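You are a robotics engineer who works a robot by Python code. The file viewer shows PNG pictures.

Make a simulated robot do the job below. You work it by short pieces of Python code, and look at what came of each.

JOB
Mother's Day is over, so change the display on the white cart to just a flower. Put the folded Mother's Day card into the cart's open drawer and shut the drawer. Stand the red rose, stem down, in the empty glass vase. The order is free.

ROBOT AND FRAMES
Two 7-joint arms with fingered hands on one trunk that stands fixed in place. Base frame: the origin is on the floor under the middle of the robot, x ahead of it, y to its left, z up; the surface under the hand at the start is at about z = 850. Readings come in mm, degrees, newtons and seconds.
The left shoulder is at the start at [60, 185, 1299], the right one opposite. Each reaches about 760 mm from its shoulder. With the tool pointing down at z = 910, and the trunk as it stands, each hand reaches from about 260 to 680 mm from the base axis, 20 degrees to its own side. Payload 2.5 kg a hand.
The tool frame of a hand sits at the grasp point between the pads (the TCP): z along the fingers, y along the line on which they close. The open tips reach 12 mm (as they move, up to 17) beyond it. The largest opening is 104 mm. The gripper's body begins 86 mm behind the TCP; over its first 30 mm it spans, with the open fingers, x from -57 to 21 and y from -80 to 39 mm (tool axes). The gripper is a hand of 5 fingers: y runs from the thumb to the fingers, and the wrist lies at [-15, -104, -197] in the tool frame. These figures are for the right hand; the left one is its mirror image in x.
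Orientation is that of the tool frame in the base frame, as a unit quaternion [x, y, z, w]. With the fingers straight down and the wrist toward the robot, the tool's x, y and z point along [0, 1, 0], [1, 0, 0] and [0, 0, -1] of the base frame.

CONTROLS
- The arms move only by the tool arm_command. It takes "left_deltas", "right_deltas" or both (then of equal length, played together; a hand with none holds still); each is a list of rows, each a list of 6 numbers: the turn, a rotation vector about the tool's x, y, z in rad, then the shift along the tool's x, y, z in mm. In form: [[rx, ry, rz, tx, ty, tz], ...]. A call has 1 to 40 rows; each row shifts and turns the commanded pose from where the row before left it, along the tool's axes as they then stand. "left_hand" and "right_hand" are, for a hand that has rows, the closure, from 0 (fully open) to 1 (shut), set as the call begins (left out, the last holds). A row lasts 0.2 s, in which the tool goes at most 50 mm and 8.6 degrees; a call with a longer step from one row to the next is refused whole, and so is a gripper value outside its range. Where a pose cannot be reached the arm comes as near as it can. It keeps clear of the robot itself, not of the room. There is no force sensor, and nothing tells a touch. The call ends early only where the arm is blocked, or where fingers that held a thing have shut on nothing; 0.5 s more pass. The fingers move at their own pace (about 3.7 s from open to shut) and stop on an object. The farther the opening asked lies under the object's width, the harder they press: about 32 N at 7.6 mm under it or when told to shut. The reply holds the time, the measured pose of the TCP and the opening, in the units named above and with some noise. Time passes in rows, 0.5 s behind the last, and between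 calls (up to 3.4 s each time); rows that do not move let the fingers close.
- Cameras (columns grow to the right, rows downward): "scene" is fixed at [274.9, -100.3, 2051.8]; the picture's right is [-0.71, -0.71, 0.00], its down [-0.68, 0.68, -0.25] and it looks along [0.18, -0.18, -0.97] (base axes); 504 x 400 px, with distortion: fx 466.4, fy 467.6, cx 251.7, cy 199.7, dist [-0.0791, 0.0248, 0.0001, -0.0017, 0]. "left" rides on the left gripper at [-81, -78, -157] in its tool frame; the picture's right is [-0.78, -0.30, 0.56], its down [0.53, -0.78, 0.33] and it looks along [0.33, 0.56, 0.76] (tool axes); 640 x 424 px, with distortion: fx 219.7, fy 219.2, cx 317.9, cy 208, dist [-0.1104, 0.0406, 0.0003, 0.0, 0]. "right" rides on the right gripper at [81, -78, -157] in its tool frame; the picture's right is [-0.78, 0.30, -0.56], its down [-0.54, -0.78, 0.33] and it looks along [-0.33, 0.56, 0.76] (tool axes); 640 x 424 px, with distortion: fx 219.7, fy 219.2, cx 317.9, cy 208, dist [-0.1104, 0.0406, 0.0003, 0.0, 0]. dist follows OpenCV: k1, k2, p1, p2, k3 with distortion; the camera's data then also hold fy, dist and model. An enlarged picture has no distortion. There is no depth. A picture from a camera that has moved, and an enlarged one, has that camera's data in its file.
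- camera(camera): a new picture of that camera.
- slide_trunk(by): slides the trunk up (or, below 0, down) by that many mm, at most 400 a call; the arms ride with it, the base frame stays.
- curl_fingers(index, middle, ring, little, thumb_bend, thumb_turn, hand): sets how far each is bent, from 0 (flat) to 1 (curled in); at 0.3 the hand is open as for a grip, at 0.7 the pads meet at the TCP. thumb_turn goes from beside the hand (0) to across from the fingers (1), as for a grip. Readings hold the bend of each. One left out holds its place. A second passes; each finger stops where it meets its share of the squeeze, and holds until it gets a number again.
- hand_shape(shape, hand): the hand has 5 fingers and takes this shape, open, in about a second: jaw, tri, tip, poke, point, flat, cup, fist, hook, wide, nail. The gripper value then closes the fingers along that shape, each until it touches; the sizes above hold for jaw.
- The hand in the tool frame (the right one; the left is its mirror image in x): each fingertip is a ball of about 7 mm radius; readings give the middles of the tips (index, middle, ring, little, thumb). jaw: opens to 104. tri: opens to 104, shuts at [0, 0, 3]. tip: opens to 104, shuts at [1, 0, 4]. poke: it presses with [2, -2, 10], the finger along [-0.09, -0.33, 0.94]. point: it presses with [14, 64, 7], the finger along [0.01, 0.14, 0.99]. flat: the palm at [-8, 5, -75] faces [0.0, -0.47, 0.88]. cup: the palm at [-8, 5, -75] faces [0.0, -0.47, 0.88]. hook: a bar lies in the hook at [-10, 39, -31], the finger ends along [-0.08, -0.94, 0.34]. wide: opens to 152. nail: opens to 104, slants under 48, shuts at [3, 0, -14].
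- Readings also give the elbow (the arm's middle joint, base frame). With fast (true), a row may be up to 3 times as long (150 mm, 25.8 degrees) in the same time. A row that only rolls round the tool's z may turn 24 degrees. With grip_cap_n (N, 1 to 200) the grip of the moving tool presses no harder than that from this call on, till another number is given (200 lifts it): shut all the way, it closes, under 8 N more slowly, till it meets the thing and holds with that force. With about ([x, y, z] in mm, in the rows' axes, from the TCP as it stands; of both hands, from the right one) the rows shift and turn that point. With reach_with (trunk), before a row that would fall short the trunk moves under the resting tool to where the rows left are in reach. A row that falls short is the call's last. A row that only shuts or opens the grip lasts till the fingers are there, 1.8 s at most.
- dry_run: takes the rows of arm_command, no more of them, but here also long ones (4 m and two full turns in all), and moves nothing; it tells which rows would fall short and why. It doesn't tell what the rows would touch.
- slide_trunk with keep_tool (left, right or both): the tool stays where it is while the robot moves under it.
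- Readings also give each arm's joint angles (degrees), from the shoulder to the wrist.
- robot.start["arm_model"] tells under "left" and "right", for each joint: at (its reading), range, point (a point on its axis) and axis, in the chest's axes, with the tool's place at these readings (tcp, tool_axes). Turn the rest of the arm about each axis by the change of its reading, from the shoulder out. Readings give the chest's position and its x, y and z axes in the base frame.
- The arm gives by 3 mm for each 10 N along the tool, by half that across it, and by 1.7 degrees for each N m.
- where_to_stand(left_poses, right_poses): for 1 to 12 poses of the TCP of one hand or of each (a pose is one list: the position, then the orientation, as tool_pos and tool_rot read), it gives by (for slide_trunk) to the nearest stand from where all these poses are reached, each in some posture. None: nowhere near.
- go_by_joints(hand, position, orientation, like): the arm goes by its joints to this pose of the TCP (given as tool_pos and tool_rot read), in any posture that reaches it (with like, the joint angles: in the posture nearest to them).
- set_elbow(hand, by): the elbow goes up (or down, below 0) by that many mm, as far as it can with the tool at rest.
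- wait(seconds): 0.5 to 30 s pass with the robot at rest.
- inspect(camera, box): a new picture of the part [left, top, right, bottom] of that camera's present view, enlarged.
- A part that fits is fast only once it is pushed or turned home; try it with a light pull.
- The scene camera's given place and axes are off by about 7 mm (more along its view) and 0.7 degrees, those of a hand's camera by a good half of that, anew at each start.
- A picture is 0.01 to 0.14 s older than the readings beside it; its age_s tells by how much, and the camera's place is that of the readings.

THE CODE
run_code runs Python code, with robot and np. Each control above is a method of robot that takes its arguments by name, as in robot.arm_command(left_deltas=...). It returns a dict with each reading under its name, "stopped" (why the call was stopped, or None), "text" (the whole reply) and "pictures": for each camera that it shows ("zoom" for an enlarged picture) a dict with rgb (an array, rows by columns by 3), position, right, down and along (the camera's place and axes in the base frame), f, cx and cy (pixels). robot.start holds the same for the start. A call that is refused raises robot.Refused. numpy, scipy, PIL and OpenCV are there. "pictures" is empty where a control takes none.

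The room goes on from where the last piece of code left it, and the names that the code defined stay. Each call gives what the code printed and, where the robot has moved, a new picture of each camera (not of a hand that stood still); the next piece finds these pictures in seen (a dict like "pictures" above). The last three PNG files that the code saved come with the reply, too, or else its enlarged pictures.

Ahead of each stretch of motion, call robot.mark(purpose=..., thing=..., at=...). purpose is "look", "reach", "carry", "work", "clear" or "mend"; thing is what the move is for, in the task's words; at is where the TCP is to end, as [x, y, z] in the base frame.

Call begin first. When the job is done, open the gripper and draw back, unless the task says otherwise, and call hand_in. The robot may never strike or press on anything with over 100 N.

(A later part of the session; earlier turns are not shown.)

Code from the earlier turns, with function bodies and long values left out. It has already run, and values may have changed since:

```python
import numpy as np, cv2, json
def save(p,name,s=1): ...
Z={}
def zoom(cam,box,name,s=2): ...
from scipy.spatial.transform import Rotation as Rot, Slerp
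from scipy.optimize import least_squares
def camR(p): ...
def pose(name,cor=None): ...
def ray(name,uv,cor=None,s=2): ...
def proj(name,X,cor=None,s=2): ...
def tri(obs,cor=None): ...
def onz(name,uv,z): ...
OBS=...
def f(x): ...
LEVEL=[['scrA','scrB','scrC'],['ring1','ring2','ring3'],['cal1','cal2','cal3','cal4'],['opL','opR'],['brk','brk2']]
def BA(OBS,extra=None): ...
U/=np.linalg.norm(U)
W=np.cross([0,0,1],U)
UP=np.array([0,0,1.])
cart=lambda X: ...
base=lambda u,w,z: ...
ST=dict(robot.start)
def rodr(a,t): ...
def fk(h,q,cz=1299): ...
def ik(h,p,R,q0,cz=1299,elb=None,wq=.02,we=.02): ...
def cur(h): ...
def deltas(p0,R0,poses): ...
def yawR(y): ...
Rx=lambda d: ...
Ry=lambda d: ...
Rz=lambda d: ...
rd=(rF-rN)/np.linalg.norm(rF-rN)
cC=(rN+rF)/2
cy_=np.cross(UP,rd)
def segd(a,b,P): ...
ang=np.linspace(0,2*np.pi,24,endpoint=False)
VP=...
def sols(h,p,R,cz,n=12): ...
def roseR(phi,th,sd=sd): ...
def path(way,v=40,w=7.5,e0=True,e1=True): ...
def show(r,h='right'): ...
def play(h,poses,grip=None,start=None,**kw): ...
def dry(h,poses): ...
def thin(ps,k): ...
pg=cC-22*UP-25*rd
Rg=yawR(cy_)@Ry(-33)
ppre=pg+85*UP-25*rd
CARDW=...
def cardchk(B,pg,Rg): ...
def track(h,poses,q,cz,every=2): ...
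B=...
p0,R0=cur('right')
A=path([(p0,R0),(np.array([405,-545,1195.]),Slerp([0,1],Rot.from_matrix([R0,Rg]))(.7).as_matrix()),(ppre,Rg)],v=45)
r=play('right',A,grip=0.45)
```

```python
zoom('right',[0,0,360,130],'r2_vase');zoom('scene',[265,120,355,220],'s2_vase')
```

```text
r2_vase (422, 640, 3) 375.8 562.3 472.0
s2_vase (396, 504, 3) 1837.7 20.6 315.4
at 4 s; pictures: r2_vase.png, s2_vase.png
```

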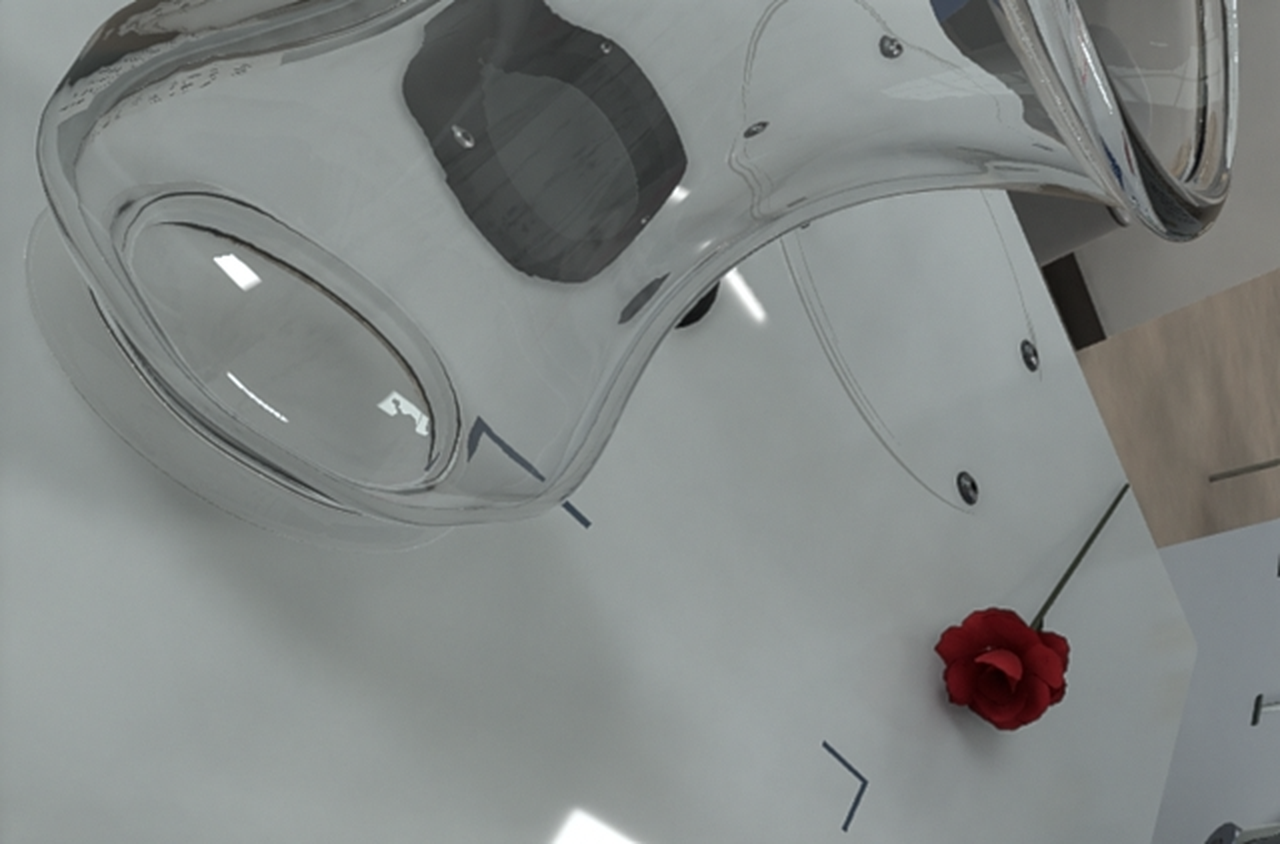

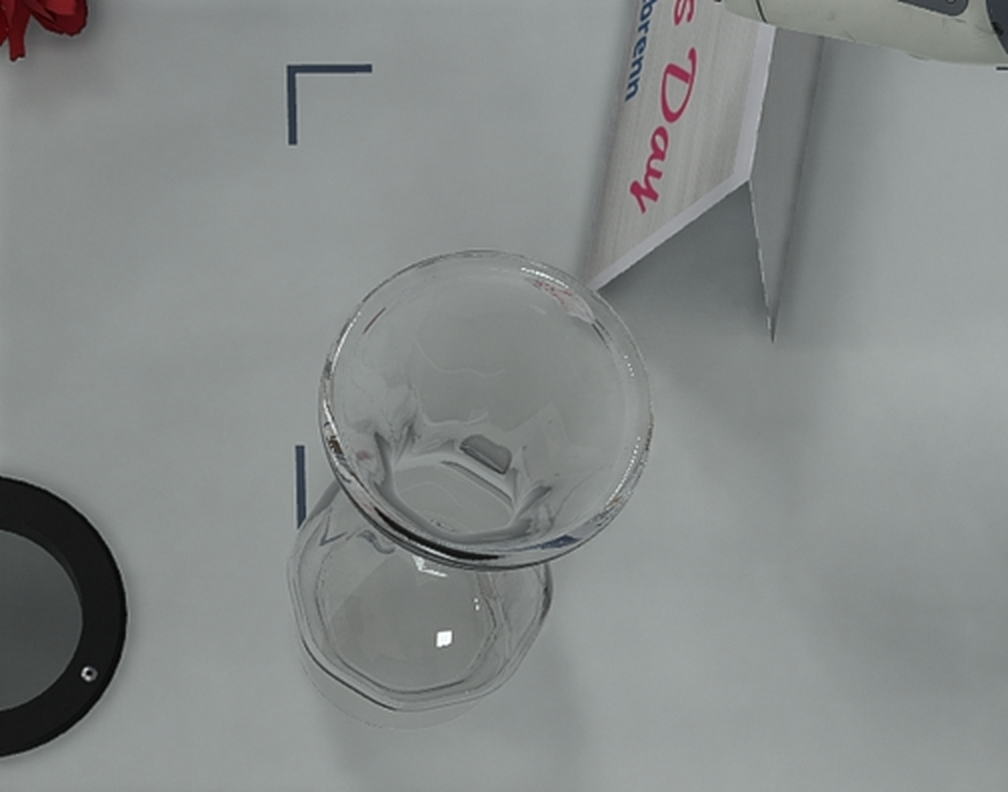

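```python
OBS['brk']['r2_card']=(759,94);OBS['brk2']={'s2_card':(719,741),'r_drawer':(1056,593),'r2_card':(455,783)}
OBS['scrA']['r2_rose']=(663,115);OBS['scrB']['r2_rose']=(553,352);OBS['stemend']['r2_rose']=(829,349)
OBS['cNR']={'r_card':(358,536),'r2_card':(299,336),'s2_vase':(773,344)}
OBS['cRN']={'r_card':(548,407),'r2_card':(704,243),'s2_vase':(750,179)}
OBS['cFR']={'s_card':(603,258),'r2_card':(753,597)}
OBS['cNL']={'s_card':(372,672),'r2_card':(469,165)}
LEVEL[-1]=['brk','brk2','cNR']
COR,P=BA(OBS)
for k,c in COR.items(): print(k,np.round(np.degrees(c[:3]),2).tolist(),c[3:])
for k,o in OBS.items(): print(k,P[k],cart(P[k]),tri(o)[1])
s=least_squares(f,[400,-430,1050,50]);print('rim',s.x);RIM=s.x
rN=P['cRN'];rF=onz('s_card',(593,77),rN[2]);print(rN,rF,np.linalg.norm(rF-rN))
for uv in [(380,552),(545,512),(600,450),(660,340),(740,260),(850,205),(960,188),(1060,198),(1125,222),(1185,240),(1225,205)]:
    o,d=ray('r2_vase',uv);t=(RIM[:2]-o[:2])@d[:2]/(d[:2]@d[:2]);X=o+t*d;print(round(X[2]),round(np.linalg.norm(X[:2]-RIM[:2]),1))
```

```text
s [-0.38, 0.21, 0.15] [ 0.5  1.4 -0.9]
r [0.18, -0.33, 0.08] [-2.8  0.7  0.2]
l [-0.49, 0.15, 0.0] [-0.7  0.   0.1]
scrA [ 783.  -279.6  855.1] [-356.6  751.   855.1] [0.4 0.2 0.5 0.2]
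scrB [ 690.  -372.4  855.6] [-225.3  751.1  855.6] [0.5 0.1 0.4 0.1]
stemend [ 903.2 -331.5  854.3] [-405.1  872.7  854.3] [0.2 0.5 0.1 0.6]
calyx [ 668.4 -463.1  883.6] [-146.   800.   883.6] [0.2 0.3 0.4]
brk [ 566.2 -522.6  851.1] [-31.5 769.8 851.1] [0.4 0.3 0.1 0.1]
ring1 [ 461.4 -316.5  856. ] [-103.  550.  856.] [0.1 0.  0.1]
ring2 [ 531.6 -335.2  856.1] [-139.4  612.8  856.1] [0.4 0.4 0.3]
cal1 [ 368.2 -252.9  670.5] [-82.  439.1 670.5] [0.5 0.5 0.1]
cal2 [ 292.  -177.3  670.5] [-81.4 331.8 670.5] [0.7 0.5 0.2]
cal3 [ 478.2 -142.7  670.5] [-237.6  438.8  670.5] [0.3 0.3]
cal4 [402.9 -66.4 670.6] [-238.2  331.6  670.6] [0.2 0.2]
allen [ 308.7 -389.1  662.6] [ 56.4 493.4 662.6] [0.6 0.3 0.3]
marker [ 102.8 -377.6  661.3] [194.  339.9 661.3] [0.2 0.2]
frontLo [398.1  49.3 819. ] [-316.6  246.3  819. ] [0. 0.]
frontLi [408.8  37.7 819.9] [-316.   262.1  819.9] [0. 0.]
opL [ 576.4 -124.9  819.5] [-319.7  495.6  819.5] [0.2 0.2 0.1]
opR [ 112.6 -589.4  819.5] [336.7 496.7 819.5] [0.3 0.3]
brk2 [ 369.4 -718.8  851.7] [246.3 769.7 851.7] [10.6 16.8  6.2]
ring3 [ 513. -265.  856.] [-175.9  550.   856. ] [0.5 0.5]
scrC [ 597.4 -279.1  855.4] [-225.7  619.6  855.4] [0.5 0.5]
cNR [ 377.3 -566.2  851.5] [133.  667.3 851.5] [0.6 0.2 0.5]
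cRN [ 406.4 -548.2  986.6] [ 99.6 675.  986.6] [0.3 0.1 0.1]
cFR [ 493.2 -746.   850.6] [177.9 876.4 850.6] [0.1 0.1]
cNL [ 431.5 -529.3  856.5] [ 68.5 679.5 856.5] [2.3 2.3]
rim [ 400.2 -405.2 1087.    46.1]
[ 406.4 -548.2  986.6] [ 522.9 -728.   986.6] 214.32117049326024
825 33.2
909 41.5
940 36.0
975 25.6
1003 22.1
1030 23.6
1051 28.5
1067 35.0
1077 40.9
1086 45.7
1092 44.1
at 4 s; pictures: none, as the robot has not moved
```

```python
OBS['brk2']={'s2_card':(719,741),'r_drawer':(1056,593)}
OBS['brk3']={'r_card':(708,729),'r2_card':(455,783)}
del OBS['cNL']
LEVEL[-1]=['brk','brk2','brk3','cNR']
COR,P=BA(OBS)
for k,c in COR.items(): print(k,np.round(np.degrees(c[:3]),2).tolist(),c[3:])
for k,o in OBS.items(): print(k,P[k],cart(P[k]),tri(o)[1])
s=least_squares(f,[400,-430,1050,50]);print('rim',s.x);RIM=s.x
rN=P['cRN'];rF=onz('s_card',(593,77),rN[2]);print(rN,rF,np.linalg.norm(rF-rN),onz('r2_card',(469,165),851),onz('r2_card',(965,510),rN[2]))
r=robot.camera(camera='right');print(r['text'])
pc=r['pictures']['right'];print(pc['position'],Z['r2_card']['position'],Z['r2_rose']['position'],seen['right']['position'])
p,R=cur('right');print(R.T@(pc['position']-p))
R_=Rot.from_quat(robot.start['right_tool_rot']).as_matrix();print(R_.T@(robot.start['pictures']['right']['position']-robot.start['right_tool_pos']))
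for t in ST['right_fingertips']: print(proj('r2_card',p+R@t))
```

```text
s [-0.38, 0.23, 0.16] [ 0.3  1.3 -0.9]
r [0.18, -0.31, 0.07] [-2.9  0.8  0.2]
l [-0.48, 0.16, -0.0] [-0.6  0.1  0.1]
scrA [ 782.8 -279.8  855.1] [-356.3  751.1  855.1] [0.3 0.3 0.5 0.2]
scrB [ 689.9 -372.6  855.6] [-225.1  751.1  855.6] [0.4 0.1 0.4 0.1]
stemend [ 903.  -331.7  854.4] [-404.8  872.7  854.4] [0.3 0.5 0.1 0.7]
calyx [ 668.4 -463.3  883.6] [-145.8  800.1  883.6] [0.3 0.3 0.4]
brk [ 566.1 -522.8  851. ] [-31.3 769.9 851. ] [0.4 0.3 0.1 0.1]
ring1 [ 461.4 -316.8  855.9] [-102.8  550.1  855.9] [0.1 0.1 0.1]
ring2 [ 531.5 -335.4  856. ] [-139.2  612.9  856. ] [0.5 0.4 0.3]
cal1 [ 368.2 -253.2  670.2] [-81.7 439.3 670.2] [0.5 0.5 0.1]
cal2 [ 292.  -177.6  670.2] [-81.2 331.9 670.2] [0.7 0.5 0.2]
cal3 [ 478.1 -142.9  670.2] [-237.4  438.9  670.2] [0.3 0.3]
cal4 [402.8 -66.7 670.3] [-238.   331.8  670.3] [0.2 0.2]
allen [ 308.6 -389.4  662.4] [ 56.7 493.6 662.4] [0.5 0.3 0.3]
marker [ 102.6 -377.9  660.5] [194.4 340.  660.5] [0.3 0.3]
frontLo [398.   49.2 818.6] [-316.5  246.3  818.6] [0. 0.]
frontLi [408.8  37.6 819.5] [-315.9  262.2  819.5] [0. 0.]
opL [ 576.3 -125.1  819.3] [-319.5  495.7  819.3] [0.2 0.1 0.1]
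opR [ 112.5 -589.7  819.3] [337.  496.9 819.3] [0.3 0.3]
brk2 [ 251.  -600.9  851.3] [246.8 602.6 851.3] [0.6 0.6]
ring3 [ 512.9 -265.2  855.9] [-175.7  550.1  855.9] [0.5 0.5]
scrC [ 597.3 -279.3  855.4] [-225.4  619.6  855.4] [0.5 0.5]
cNR [ 377.3 -566.4  851.4] [133.2 667.4 851.4] [0.6 0.2 0.5]
cRN [ 406.3 -548.3  986.6] [ 99.8 675.1 986.6] [0.3 0.1 0.2]
cFR [ 493.1 -746.1  850.7] [178.1 876.4 850.7] [0. 0.]
brk3 [ 369.7 -719.4  851.4] [246.6 770.3 851.4] [0. 0.]
rim [ 400.2 -405.4 1086.8   46.1]
[ 406.3 -548.3  986.6] [ 522.8 -728.3  986.6] 214.42324229720185 [ 434.3 -529.7  851. ] [ 484.  -668.6  986.6]
taken
[ 291.6 -513.8 1133.3] [ 291.6 -513.8 1133.3] [ 291.6 -513.8 1133.3] [ 291.6 -513.8 1133.3]
[  83.2  -79.2 -158.1]
[  82.3  -77.9 -156.9]
[1043.  278.]
[1094.   313.3]
[1289.4  445.9]
[1359.4  469.8]
[991.1 554. ]
at 4 s; pictures: none, as the robot has not moved
```

```python
rd=(rF-rN)/np.linalg.norm(rF-rN);cC=(rN+rF)/2;cy_=np.cross(UP,rd)
VP=np.array([[RIM[0]+r*np.cos(a),RIM[1]+r*np.sin(a),z] for z,r in [(855,42),(900,44),(940,37),(975,27),(1010,24),(1050,30),(1070,38),(1088,47)] for a in ang])
pg=cC-24*UP-22*rd;Rg=yawR(cy_)@Ry(-33)
robot.mark(purpose='reach',thing="folded Mother's Day card",at=pg.round(1).tolist())
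r=play('right',path([cur('right'),(pg,Rg)],v=30),grip=0.6)
r=robot.arm_command(right_deltas=[[0]*6],right_hand=1.0,grip_cap_n=8);show(r)
print(pg)
```

```text
stopped None | t 5.4 chest [-0.0, 0.0, 1299.0]
  tool_pos [452.2, -620.6, 961.6]
  tool_rot [0.458, 0.842, -0.136, 0.25]
  width 42.0
  bend [0.54, 0.54, 0.95, 0.96, 0.53, 1.0]
  fingertips [[9.0, 27.4, 3.8], [-8.6, 28.4, 4.0], [-25.1, -7.0, -55.7], [-36.4, -8.2, -61.2], [-0.4, -28.6, 3.0]]
  joint angles [25.1, 49.5, 24.8, 41.0, 65.2, -58.9, -104.3]
  elbow [148.3, -396.6, 1152.8]
["right joints allow a turn about the tool's z of: [180.0, -20.0]"]
stopped None | t 7.7 chest [-0.1, 0.1, 1299.0]
  tool_pos [451.8, -620.5, 962.0]
  tool_rot [0.457, 0.843, -0.136, 0.249]
  width 7.2
  bend [0.71, 0.71, 0.99, 1.0, 0.66, 1.0]
  fingertips [[7.2, 4.5, 2.0], [-9.3, 4.7, 1.8], [-24.3, -8.8, -60.9], [-35.4, -8.6, -65.9], [0.0, -8.9, 1.5]]
  joint angles [24.9, 49.6, 24.8, 41.2, 65.1, -59.0, -104.1]
  elbow [148.3, -396.6, 1152.8]
["right joints allow a turn about the tool's z of: [180.0, -20.0]"]
[ 452.6 -619.8  962.6]
at 8 s; pictures: scene, right
```

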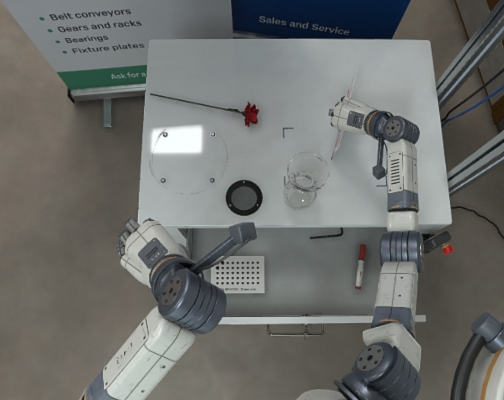

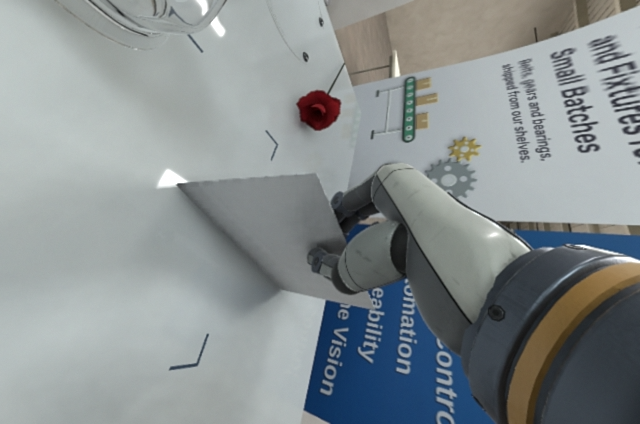

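```python
zoom('right',[165,140,390,330],'r3_card');zoom('scene',[305,60,395,195],'s3_card');zoom('right',[275,15,365,145],'r3_rose')
```

```text
r3_card (422, 640, 3) 457.0 412.1 149.9
s3_card (396, 504, 3) 1348.4 -35.7 409.0
r3_rose (422, 640, 3) 644.4 313.1 609.2
at 8 s; pictures: r3_card.png, s3_card.png, r3_rose.png
```

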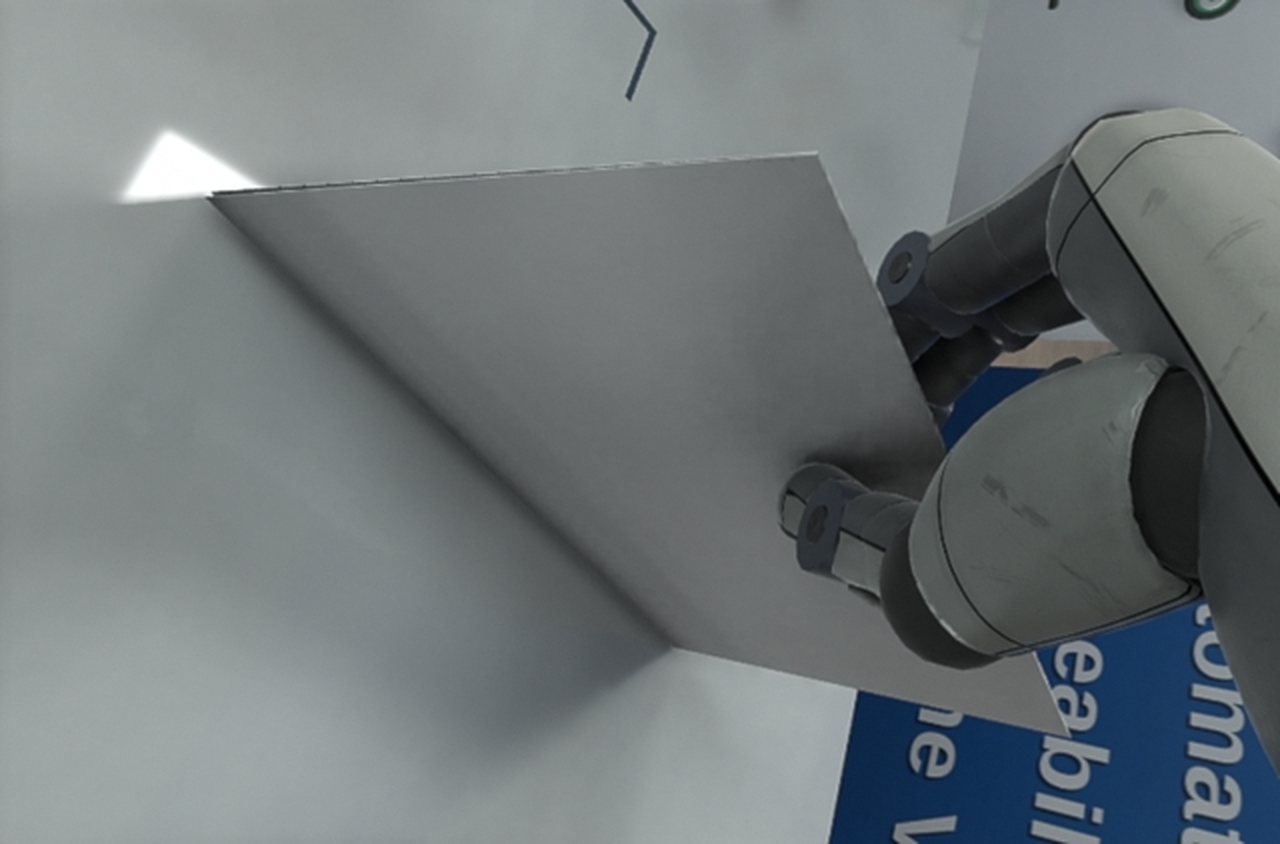

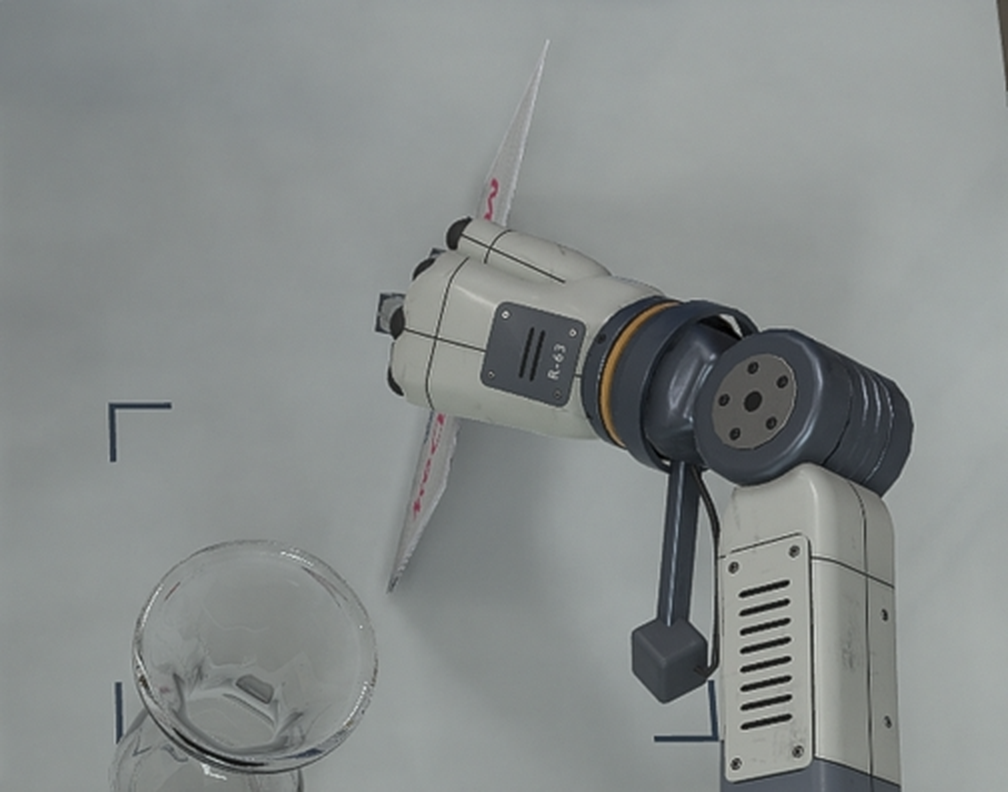

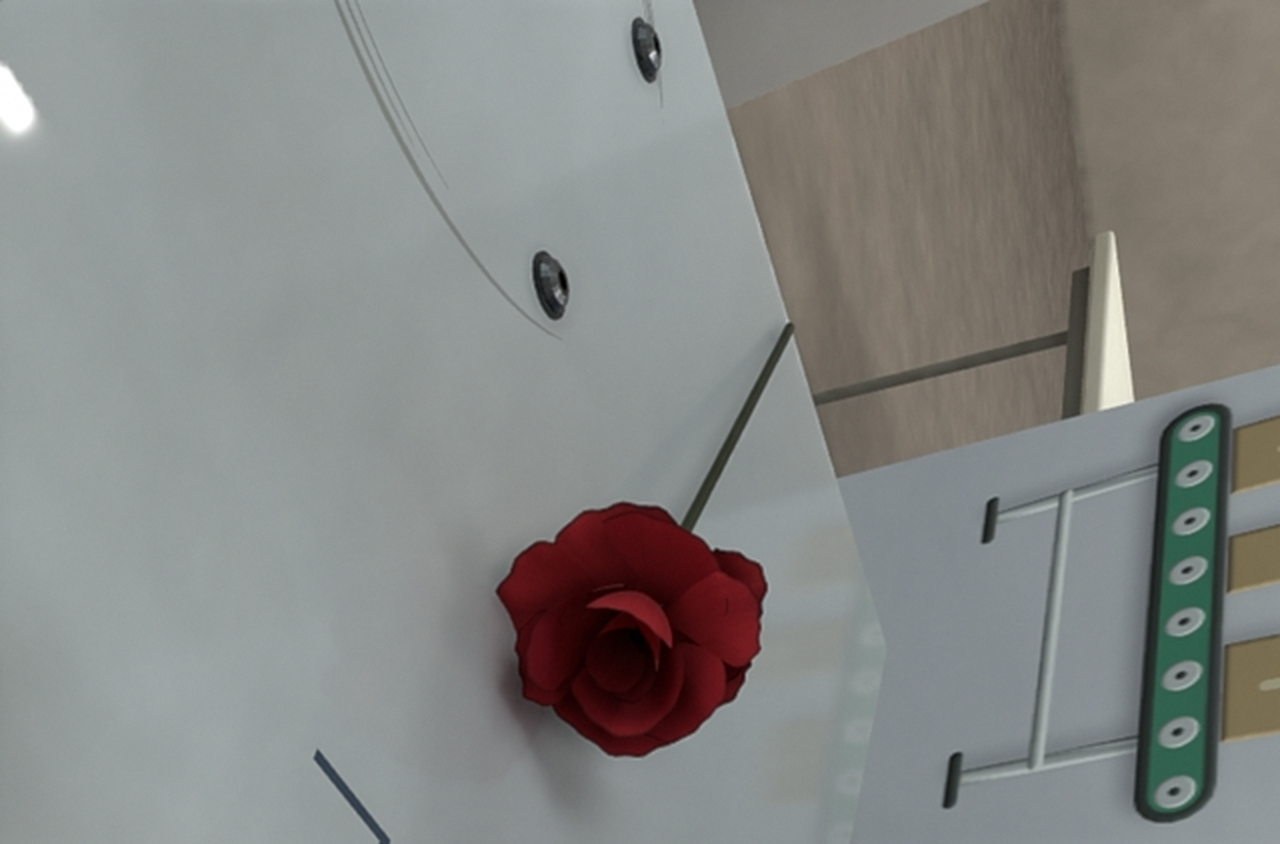

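```python
p,R=cur('right')
C=[tri({'r3_card':(207,196),'s3_card':(390,594)}),tri({'r3_card':(819,152),'s3_card':(446,481)}),tri({'r3_card':(1071,737),'s3_card':(548,38)})]
for c in C: print(c,(c[0]-p)@R)
C=np.array([c[0] for c in C]);C=np.vstack([C,C[0]+C[2]-C[1]]);print(C[3],onz('r3_card',(674,647),C[3][2]))
CL=(C-p)@R
e=C[2]-C[1];print('yaw to U',np.degrees(np.arctan2(np.cross(e,U)[2],e@U)))
CARDL=np.array([CL[0]+a*(CL[1]-CL[0])+b*(CL[3]-CL[0]) for a in np.linspace(0,1,10) for b in np.linspace(0,1,15)])
HAND=np.array([[-58,39,-90],[21,39,-90],[-58,45,-60],[-20,50,-30],[20,50,-30],[-50,-15,-160],[20,-15,-160],[-50,-60,-200],[20,-60,-200],[-57,-80,-110],[21,-80,-110],[100,-100,-160],[60,-105,-170],[110,-70,-170],[0,-40,0]])
def envchk(B,L,skip=2):
    mv=mt=mf=1e9
    for p,R in B[skip:]:
        X=p+L@R.T;mv=min(mv,np.linalg.norm(X[:,None]-VP[None],axis=2).min())
        w=X@W;z=X[:,2]
        mt=min(mt,np.hypot(np.maximum(496-w,0),np.maximum(z-851,0)).min());mf=min(mf,np.hypot(np.maximum(w-273,0),np.maximum(z-819,0)).min())
    print('clear vase %.0f top %.0f front %.0f'%(mv,mt,mf))
yaw=-75
RU=lambda d:Rot.from_rotvec(np.radians(d)*U).as_matrix()
def cardpose(tilt,u,wb,zb):
    Rp=RU(-tilt)@Rz(yaw)@R; X=CL@Rp.T; m=(X[0]+X[3])/2; m[2]=min(X[0,2],X[3,2])
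    return base(u,wb,zb)-m,Rp
B=path([(p,R),(p+40*UP+8*U-15*W,R),(base(190,600,1002),Rz(yaw*.55)@R),(base(140,450,995),RU(-8)@Rz(yaw*.97)@R),cardpose(17,75,345,835),cardpose(25,58,320,740),cardpose(38,58,296,664)])
envchk(B,CARDL);envchk(B,HAND);print([cart(B[-1][0]+B[-1][1]@c) for c in CL],cart(B[-1][0]))
dry('right',B);track('right',B,ST['right_joint angles'],1299)
```

```text
(array([ 407.5, -547.8,  849.7]), array([1.1, 1.1])) [132.5   2.8  47.9]
(array([ 408.4, -548.3,  990.7]), array([0.5, 0.5])) [ 55.    2.9 -69.9]
(array([ 514.8, -734. ,  990.3]), array([1., 1.])) [-124.    -9.1   46.8]
[ 514.  -733.5  849.2] [ 515.2 -736.1  849.2]
yaw to U -74.87835311930611
clear vase 74 top 35 front 23
clear vase 62 top 32 front 61
[array([-49. , 296.3, 664.1]), array([-48.1, 383.5, 775. ]), array([165.9, 382.9, 774.9]), array([165. , 295.7, 664. ])] [ 36.1 367.1 751.4]
every row is in reach
right fingertips at the last pose, as now bent (base frame): [[240.0, -280.0, 744.0], [234.0, -293.0, 751.0], [267.0, -299.0, 808.0], [267.0, -308.0, 816.0], [230.0, -279.0, 756.0]]
0 [ 447.6 -619.3  977. ] [  22.2   50.3   26.    46.3   64.9  -60.9 -100.4] 0.0 elb [ 139.1 -398.4 1152.4] vase 157
2 [ 401.6 -605.6 1002. ] [  3.   46.4  40.4  71.5  60.1 -65.6 -84.3] 0.0 elb [  84.4 -389.5 1123.3] vase 147
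4 [ 352.  -590.2 1002. ] [ -7.2  35.7  49.7  92.2  45.3 -66.9 -65. ] 0.0 elb [  46.5 -355.1 1088.8] vase 139
6 [ 309.8 -572.  1002. ] [-10.2  26.   52.8 106.9  29.5 -70.8 -49.6] 0.0 elb [  30.2 -317.6 1064.8] vase 137
8 [ 270.3 -539.2 1001.7] [-10.6  16.2  51.9 120.2  12.4 -78.  -36.5] 0.0 elb [  25.3 -275.3 1046.1] vase 135
10 [ 237.9 -487.4  999.7] [ -9.5   6.4  45.6 131.4  -7.1 -87.9 -25.2] 0.0 elb [  29.8 -229.3 1033.6] vase 134
12 [ 218.8 -414.6  994.7] [ -8.2  -2.5  33.1 138.8 -27.1 -99.5 -17.9] 0.0 elb [  38.  -184.1 1029.2] vase 140
14 [ 225.4 -341.9  971.1] [  -9.5  -10.5   18.1  137.6  -41.2 -102.7  -11.6] 0.0 elb [  34.7 -142.1 1032.9] vase 152
16 [ 233.1 -296.9  913.5] [-10.8 -15.4  13.  125.9 -44.6 -98.5  -2.7] 0.0 elb [  30.  -117.9 1038.4] vase 156
18 [ 235.6 -287.   837.5] [ -9.6 -14.7  16.3 109.  -39.9 -90.1   3.6] 0.0 elb [  35.2 -122.  1036.9] vase 162
20 [ 234.9 -285.5  779.6] [ -4.1 -11.4  20.5  91.7 -34.7 -86.    5. ] 0.0 elb [  59.6 -138.5 1032.3] vase 156
22 [ 233.8 -285.3  751.4] [ -0.2  -9.   22.6  81.  -32.  -83.8   5.1] 0.0 elb [  77.6 -150.6 1031. ] vase 146
at 8 s; pictures: scene
```

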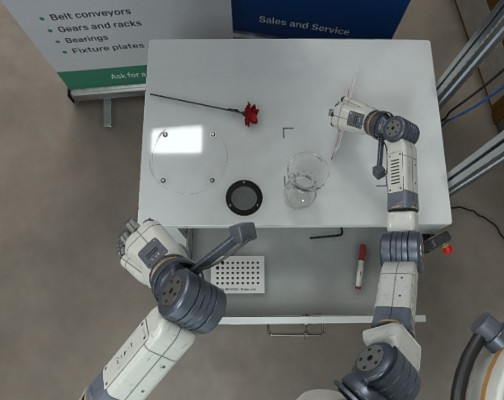

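```python
RgC=R.copy()
def cardpose(tilt,u,wb,zb):
    Rp=RU(-tilt)@Rz(-75)@RgC; X=CL@Rp.T; m=(X[0]+X[3])/2; m[2]=min(X[0,2],X[3,2])
    return base(u,wb,zb)-m,Rp
B=path([(p,R),(p+40*UP+8*U-15*W,R),(base(190,600,1002),Rz(yaw*.55)@R),(base(140,450,995),RU(-8)@Rz(yaw*.97)@R),cardpose(17,72,350,835),cardpose(29,52,315,705)])
envchk(B,CARDL);envchk(B,HAND)
robot.mark(purpose='carry',thing="folded Mother's Day card",at=cardpose(38,52,296,664)[0].round(1).tolist())
r=play('right',B)
```

```text
clear vase 74 top 35 front 42
clear vase 63 top 45 front 64
stopped None | t 12.4 chest [-0.0, -0.1, 1299.1]
  tool_pos [242.7, -282.8, 801.9]
  tool_rot [0.824, 0.444, -0.335, -0.113]
  width 0.0
  bend [0.71, 0.71, 1.0, 1.0, 0.67, 1.0]
  fingertips [[7.9, 1.8, 3.3], [-9.4, 2.9, 3.5], [-24.7, -3.6, -65.3], [-37.1, -6.0, -70.1], [0.6, -9.7, 2.6]]
  joint angles [-8.8, 6.9, -0.7, 98.1, -19.4, -97.1, 24.6]
  elbow [39.2, -218.2, 1031.5]
["right joints allow a turn about the tool's z of: [50.0, -130.0]"]
at 12 s; pictures: scene, right
```

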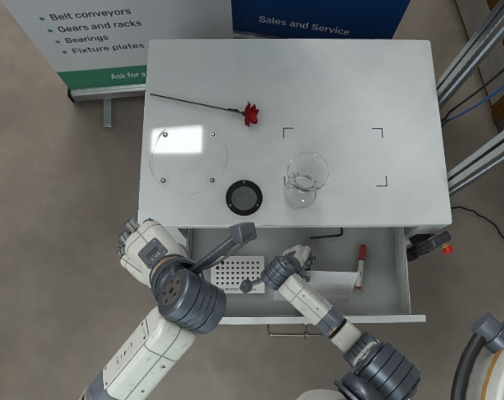

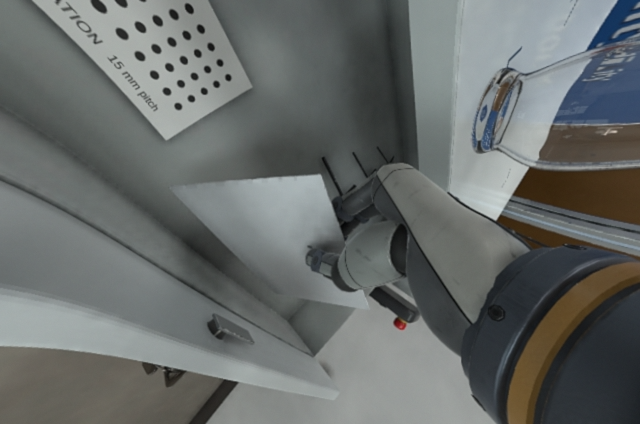

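```python
zoom('right',[130,50,380,215],'r4_floor');zoom('right',[160,150,390,370],'r4_card');zoom('scene',[250,225,430,345],'s4_card')
```

```text
r4_floor (422, 640, 3) 519.3 482.1 404.7
r4_card (422, 640, 3) 391.9 403.7 109.7
s4_card (396, 504, 3) 1279.3 4.5 -39.7
at 12 s; pictures: r4_floor.png, r4_card.png, s4_card.png
```

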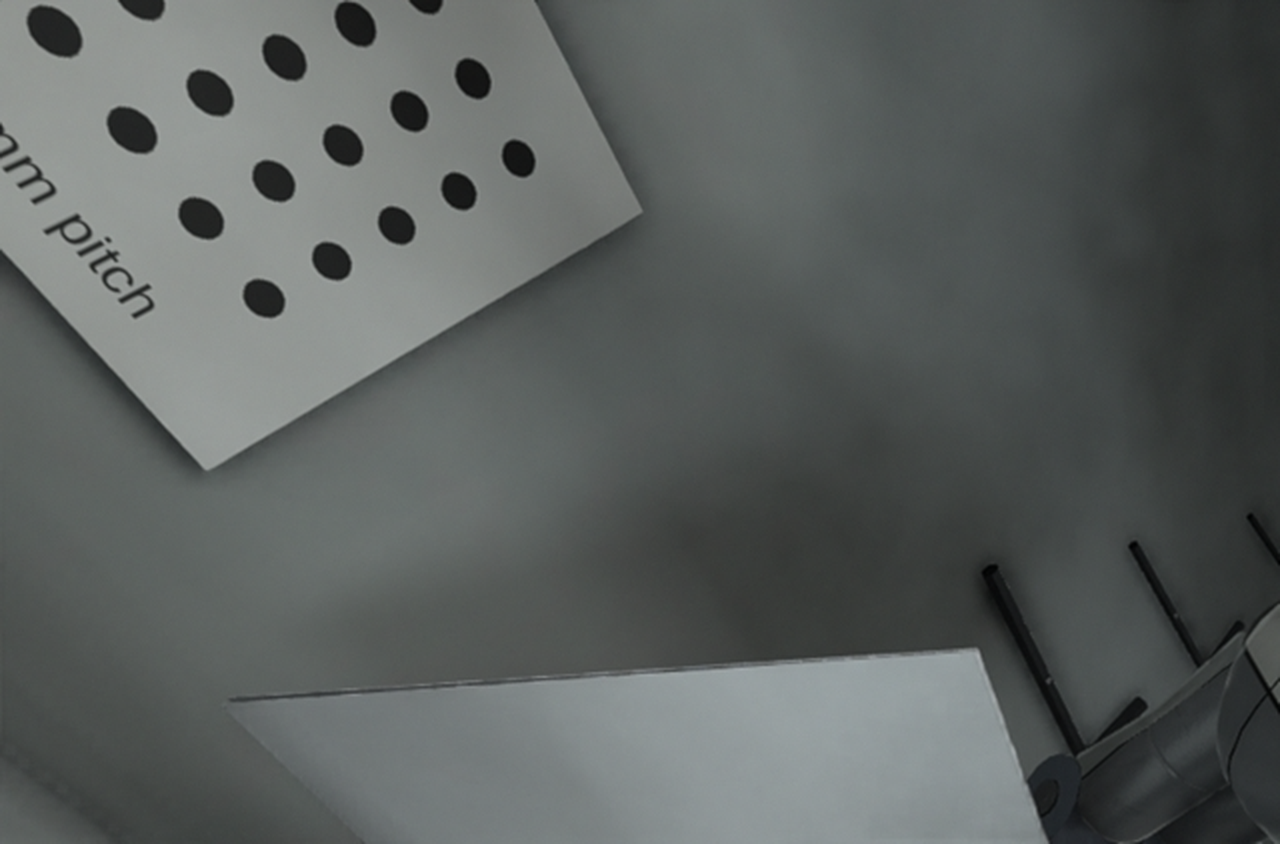

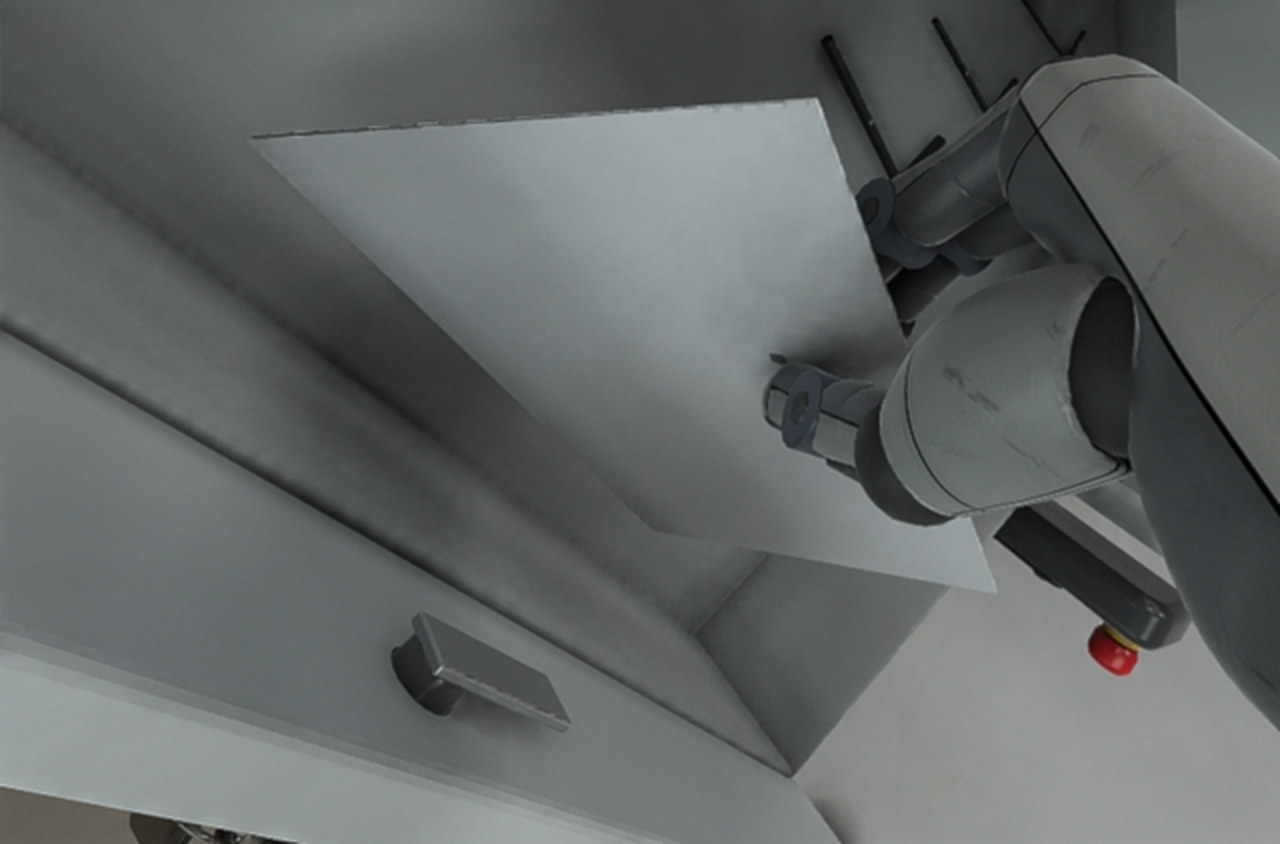

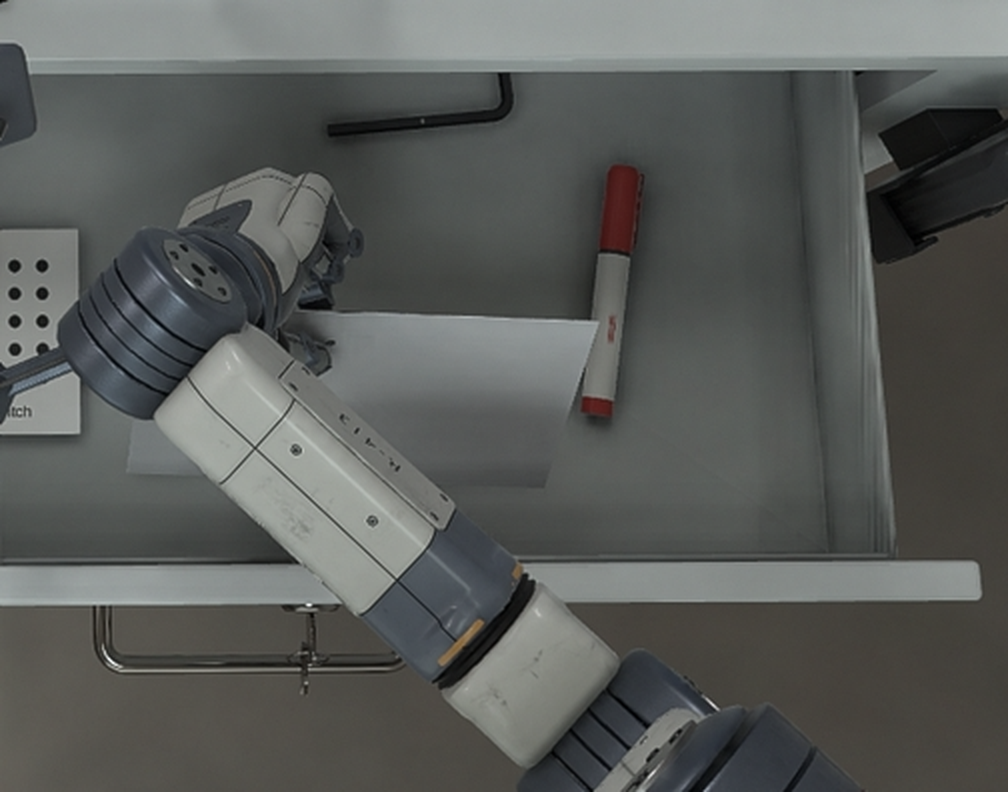

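```python
OBS['cal1']['r4_floor']=(643,211);OBS['cal2']['r4_floor']=(207,471);OBS['allen']['r4_floor']=(990,570)
OBS['scrA']['r3_rose']=(658,47);OBS['scrB']['r3_rose']=(563,281);OBS['stemend']['r3_rose']=(791,324);OBS['brk']['r3_card']=(657,33)
COR,P=BA(OBS)
for k,c in COR.items(): print(k,np.round(np.degrees(c[:3]),2).tolist(),c[3:])
for k in ('cal1','cal2','allen','marker','stemend','calyx','brk','opL','opR','frontLo','frontLi'): print(k,P[k],cart(P[k]),tri(OBS[k])[1])
p,R=cur('right')
C=[tri({'r4_card':(247,139),'s4_card':(126,473)}),tri({'r4_card':(997,593),'s4_card':(599,322)}),tri({'r4_card':(656,530),'s4_card':(545,488)})]
for c in C: print(cart(c[0]),c[1],(c[0]-p)@R)
print(CL)
```

```text
s [-0.3, 0.19, 0.15] [ 0.3  1.7 -1. ]
r [0.3, -0.09, -0.03] [-5.5  1.8  2. ]
l [-0.32, 0.1, -0.09] [0.8 1.2 2. ]
cal1 [ 370.7 -254.9  656.5] [-82.2 442.3 656.5] [0.5 0.4 0.2 0.3]
cal2 [ 293.7 -178.3  656.6] [-81.9 333.7 656.6] [0.8 0.7 0.1 0.2]
allen [ 310.9 -392.5  651.2] [ 57.2 497.4 651.2] [0.4 0.3 0.5 0.1]
marker [ 102.4 -381.4  646.1] [196.9 342.3 646.1] [0.2 0.2]
stemend [ 906.7 -332.7  851.5] [-406.7  876.1  851.5] [0.5 0.6 0.3 1.9 0.9]
calyx [ 671.1 -464.6  880.5] [-146.7  802.9  880.5] [0.3 0.3 0.4]
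brk [ 568.8 -524.5  847.6] [-32.  773.  847.6] [0.6 0.2 0.5 0.9 1.7]
opL [ 579.7 -125.2  812.4] [-321.8  498.2  812.4] [0.1 0.1 0.1]
opR [ 113.3 -593.3  812.5] [338.9 499.9 812.5] [0. 0.]
frontLo [400.5  51.5 807.4] [-319.9  246.5  807.4] [0. 0.]
frontLi [411.4  39.7 808.5] [-319.2  262.5  808.5] [0.1 0.1]
[-60.2 310.3 709.7] [0.2 0.2] [134.2  -4.3  45. ]
[162.1 377.4 818.6] [0.7 0.7] [-122.   -10.2   57.6]
[156.9 303.8 700.1] [1.1 1.1] [-41.9 -17.  171.8]
[[ 132.5    2.8   47.9]
 [  55.     2.9  -69.9]
 [-124.    -9.1   46.8]
 [ -46.5   -9.3  164.6]]
at 12 s; pictures: none, as the robot has not moved
```

```python
dots={(0,0):(264,298),(0,1):(332,261),(0,2):(397,225),(0,3):(459,191),(0,4):(519,158),(1,0):(201,218),(1,4):(473,78),(2,0):(132,130),(3,0):(54,31)}
for z in (650,656,662,670):
    D={k:onz('r4_floor',v,z) for k,v in dots.items()};print(z,np.linalg.norm(D[0,0]-D[0,4]).round(2),np.linalg.norm(D[1,0]-D[1,4]).round(2),np.linalg.norm(D[0,0]-D[3,0]).round(2))
PC={}
def pose(name,cor=None):
    cor=cor or COR;p=Z[name]; c=cor[name[0]]+cor.get('_'+name.split('_')[0],0); R=p.setdefault('R',camR(p))
    return p['position']+R@c[3:], R@Rot.from_rotvec(c[:3]).as_matrix()
OBS['d00']={'r4_floor':(264,298),'s_drawer':(338,393),'r_drawer':(628,322),'l_drawer':(574,346)}
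OBS['d04']={'r4_floor':(519,158),'s4_card':(41,266),'r_drawer':(705,301),'l_drawer':(592,263)}
OBS['d84']={'r_drawer':(679,187),'l_drawer':(405,203)}
OBS['d80']={'s_drawer':(183,393),'r_drawer':(603,201),'l_drawer':(387,275)}
LEVEL[2]=['cal1','cal2','cal3','cal4','d00','d04','d84','d80']
DIST=[('d00','d04',60),('d00','d80',120),('d04','d84',120)]
def BA(OBS):
    keys=list(OBS); X0=np.array([tri(OBS[k])[0] for k in keys])
    cn=['s','r','l']+sorted({'_'+n.split('_')[0] for o in OBS.values() for n in o if n[0]!='s'});nc=6*len(cn)
    def f(x):
        cor=dict(zip(cn,x[:nc].reshape(-1,6)));X=x[nc:].reshape(-1,3);r=[];D=dict(zip(keys,X))
        for k,P in zip(keys,X):
            for n,uv in OBS[k].items(): r+=list((proj(n,P,cor)-uv)/np.hypot(1.0,2*Z[n]['f']*0.0004))
        for k,c in cor.items():
            if k=='s': r+=list(c[:3]/np.radians(.4))+list(c[3:]/np.array([4,4,7]))
            elif k in 'rl': r+=list(c[:3]/np.radians(.25))+list(c[3:]/np.array([2.3,2.3,4]))
            else: r+=list(c[:3]/np.radians(.12))+list(c[3:]/.9)
        for g in LEVEL:
            zz=np.array([D[k][2] for k in g]); r+=list((zz-zz.mean())/.5)
        for a,b,d in DIST: r.append((np.linalg.norm(D[a]-D[b])-d)/.5)
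        r.append((D['brk'][2]-850)/5)
        return np.array(r)
    s=least_squares(f,np.r_[np.concatenate([COR.get(k,np.zeros(6)) for k in cn]),X0.ravel()],x_scale='jac',loss='soft_l1',f_scale=2,max_nfev=25)
    return dict(zip(cn,s.x[:nc].reshape(-1,6))),dict(zip(keys,s.x[nc:].reshape(-1,3)))
COR,P=BA(OBS)
for k,c in COR.items(): print(k,np.round(np.degrees(c[:3]),2).tolist(),c[3:])
for k in ('cal1','cal2','allen','marker','stemend','calyx','brk','opL','opR','frontLo','frontLi'): print(k,P[k],cart(P[k]),tri(OBS[k])[1])
print([np.linalg.norm(P[a]-P[b]) for a,b,d in DIST])
C=[tri({'r4_card':(247,139),'s4_card':(126,473)}),tri({'r4_card':(997,593),'s4_card':(599,322)}),tri({'r4_card':(656,530),'s4_card':(545,488)})]
for c in C: print(cart(c[0]),c[1],(c[0]-p)@R)
```

```text
650 60.97 60.95 45.55
656 59.6 59.58 44.53
662 58.23 58.21 43.51
670 56.4 56.38 42.14
s [-0.19, 0.23, 0.25] [-0.1  2.  -3.8]
r [0.17, 0.01, 0.06] [-2.9  1.9 -0. ]
l [-0.17, 0.1, -0.06] [-0.3 -0.2 -0.5]
_l [-0.04, 0.02, -0.01] [-0. -0. -0.]
_r [0.13, -0.02, 0.01] [-0.1 -0.2 -0.1]
_r2 [-0.09, 0.04, -0.01] [0.  0.9 0.9]
_r3 [0.0, -0.02, 0.02] [-0.4 -0.4 -0.5]
_r4 [0.0, 0.01, -0.0] [ 0.1  0.1 -0.2]
cal1 [ 371.6 -256.3  659.4] [-81.9 443.9 659.4] [0.6 0.5 0.2 0.4]
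cal2 [ 294.5 -179.4  659.4] [-81.7 335.1 659.4] [0.8 0.7 0.1 0.3]
allen [ 311.5 -393.4  655.2] [ 57.5 498.5 655.2] [0.4 0.2 0.5 0. ]
marker [ 103.3 -382.   650.4] [196.7 343.4 650.4] [0.3 0.3]
stemend [ 906.5 -334.5  856. ] [-405.3  877.1  856. ] [0.5 0.5 0.1 0.2 0.7]
calyx [ 671.6 -466.4  883.6] [-145.8  804.6  883.6] [0.3 0.3 0.4]
brk [ 569.1 -526.2  850.6] [-31.1 774.4 850.6] [0.4 0.4 0.3 0.2 0.2]
opL [ 580.5 -126.8  816. ] [-321.3  499.8  816. ] [0.1 0.1 0.1]
opR [ 113.5 -593.7  816.1] [339.1 500.4 816.1] [0.1 0.1]
frontLo [401.5  49.9 811.5] [-319.4  248.3  811.5] [0. 0.]
frontLi [412.3  38.1 812.6] [-318.8  264.3  812.6] [0.1 0.1]
[np.float64(59.78127200167402), np.float64(119.77936105569589), np.float64(119.91403083369396)]
[-60.1 311.7 712.8] [0.3 0.3] [132.3  -4.6  42.1]
[162.2 378.2 822.5] [0.6 0.6] [-124.   -11.4   54.5]
[156.8 304.8 704. ] [1. 1.] [-43.9 -18.  168.5]
at 12 s; pictures: none, as the robot has not moved
```

```python
X=np.array([(c[0]-p)@R for c in C]);CL=np.array([X[0],X[0]+X[1]-X[2],X[1],X[2]])
pe,Re=cardpose(43,52,292,653)
print([cart(pe+Re@c) for c in CL]);envchk([(pe,Re),(pe+20*W,Re)],HAND,0)
robot.mark(purpose='carry',thing="folded Mother's Day card",at=pe.round(1).tolist())
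r=play('right',path([cur('right'),(pe,Re)],v=22,w=5))
robot.mark(purpose='clear',thing="folded Mother's Day card",at=pe.round(1).tolist())
r=robot.arm_command(right_deltas=[[0]*6],right_hand=0.3);show(r)
```

```text
[array([-56.5, 296.1, 659.3]), array([-51.7, 396.3, 756.3]), array([165.2, 388.1, 750. ]), array([160.5, 287.9, 653. ])]
clear vase 36 top 0 front 74
stopped None | t 13.9 chest [-0.0, 0.0, 1299.4]
  tool_pos [243.6, -287.1, 733.0]
  tool_rot [0.779, 0.46, -0.365, -0.222]
  width 0.0
  bend [0.71, 0.71, 1.0, 1.0, 0.67, 1.0]
  fingertips [[7.9, 1.8, 3.3], [-9.4, 2.9, 3.5], [-24.7, -3.6, -65.3], [-37.1, -6.0, -70.1], [-0.2, -11.3, 1.9]]
  joint angles [3.2, 12.4, -3.4, 68.1, -3.4, -87.9, 22.9]
  elbow [95.2, -240.9, 1036.7]
["right joints allow a turn about the tool's z of: [50.0, -70.0]"]
stopped None | t 15.5 chest [-0.0, 0.0, 1299.4]
  tool_pos [243.4, -287.1, 733.0]
  tool_rot [0.779, 0.459, -0.364, -0.221]
  width 73.5
  bend [0.42, 0.42, 0.95, 0.96, 0.42, 0.99]
  fingertips [[8.2, 44.2, 4.6], [-9.1, 43.0, 4.0], [-24.8, -6.5, -55.9], [-36.1, -7.8, -62.1], [0.2, -44.2, 3.0]]
  joint angles [3.1, 12.4, -3.4, 68.3, -3.5, -87.9, 23.0]
  elbow [95.8, -242.0, 1035.9]
["right joints allow a turn about the tool's z of: [50.0, -70.0]"]
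at 16 s; pictures: scene, right
```

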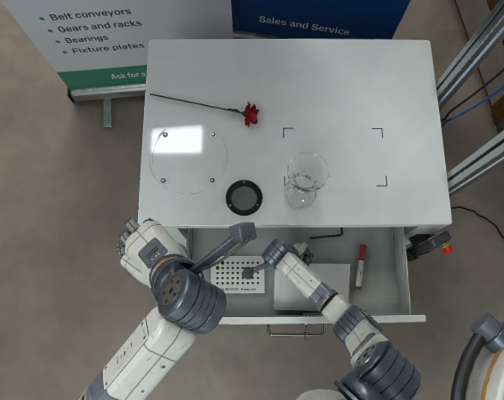

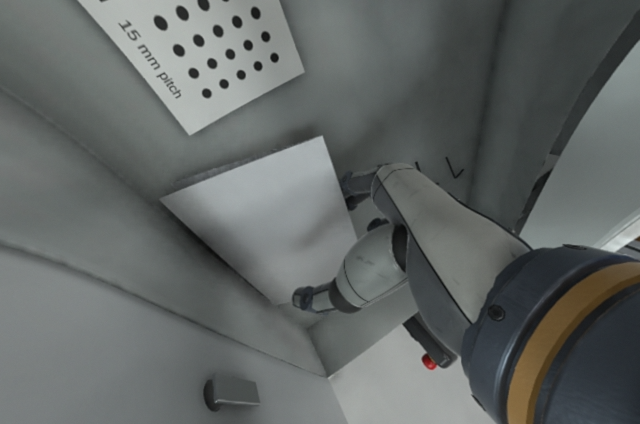

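```python
zoom('right',[150,115,400,325],'r5_card');zoom('scene',[250,225,430,345],'s5_card')
p,R=cur('right');print(np.array([cart(p+R@h) for h in HAND]))
```

```text
r5_card (422, 640, 3) 410.9 408.5 186.7
s5_card (396, 504, 3) 1279.3 4.5 -39.7
[[  28.8  476.5  785. ]
 [ -37.6  445.   756.2]
 [  44.6  464.4  761.8]
 [  28.6  436.3  725.4]
 [  -5.1  420.3  710.9]
 [ -12.7  472.4  863.3]
 [ -71.6  444.5  837.8]
 [ -31.9  461.6  919.4]
 [ -90.7  433.6  893.8]
 [  23.5  400.1  878.2]
 [ -42.1  368.9  849.7]
 [-134.4  350.3  866.4]
 [-105.8  368.1  890.7]
 [-149.7  373.7  848.7]
 [  32.7  345.9  760.2]]
at 16 s; pictures: r5_card.png, s5_card.png
```

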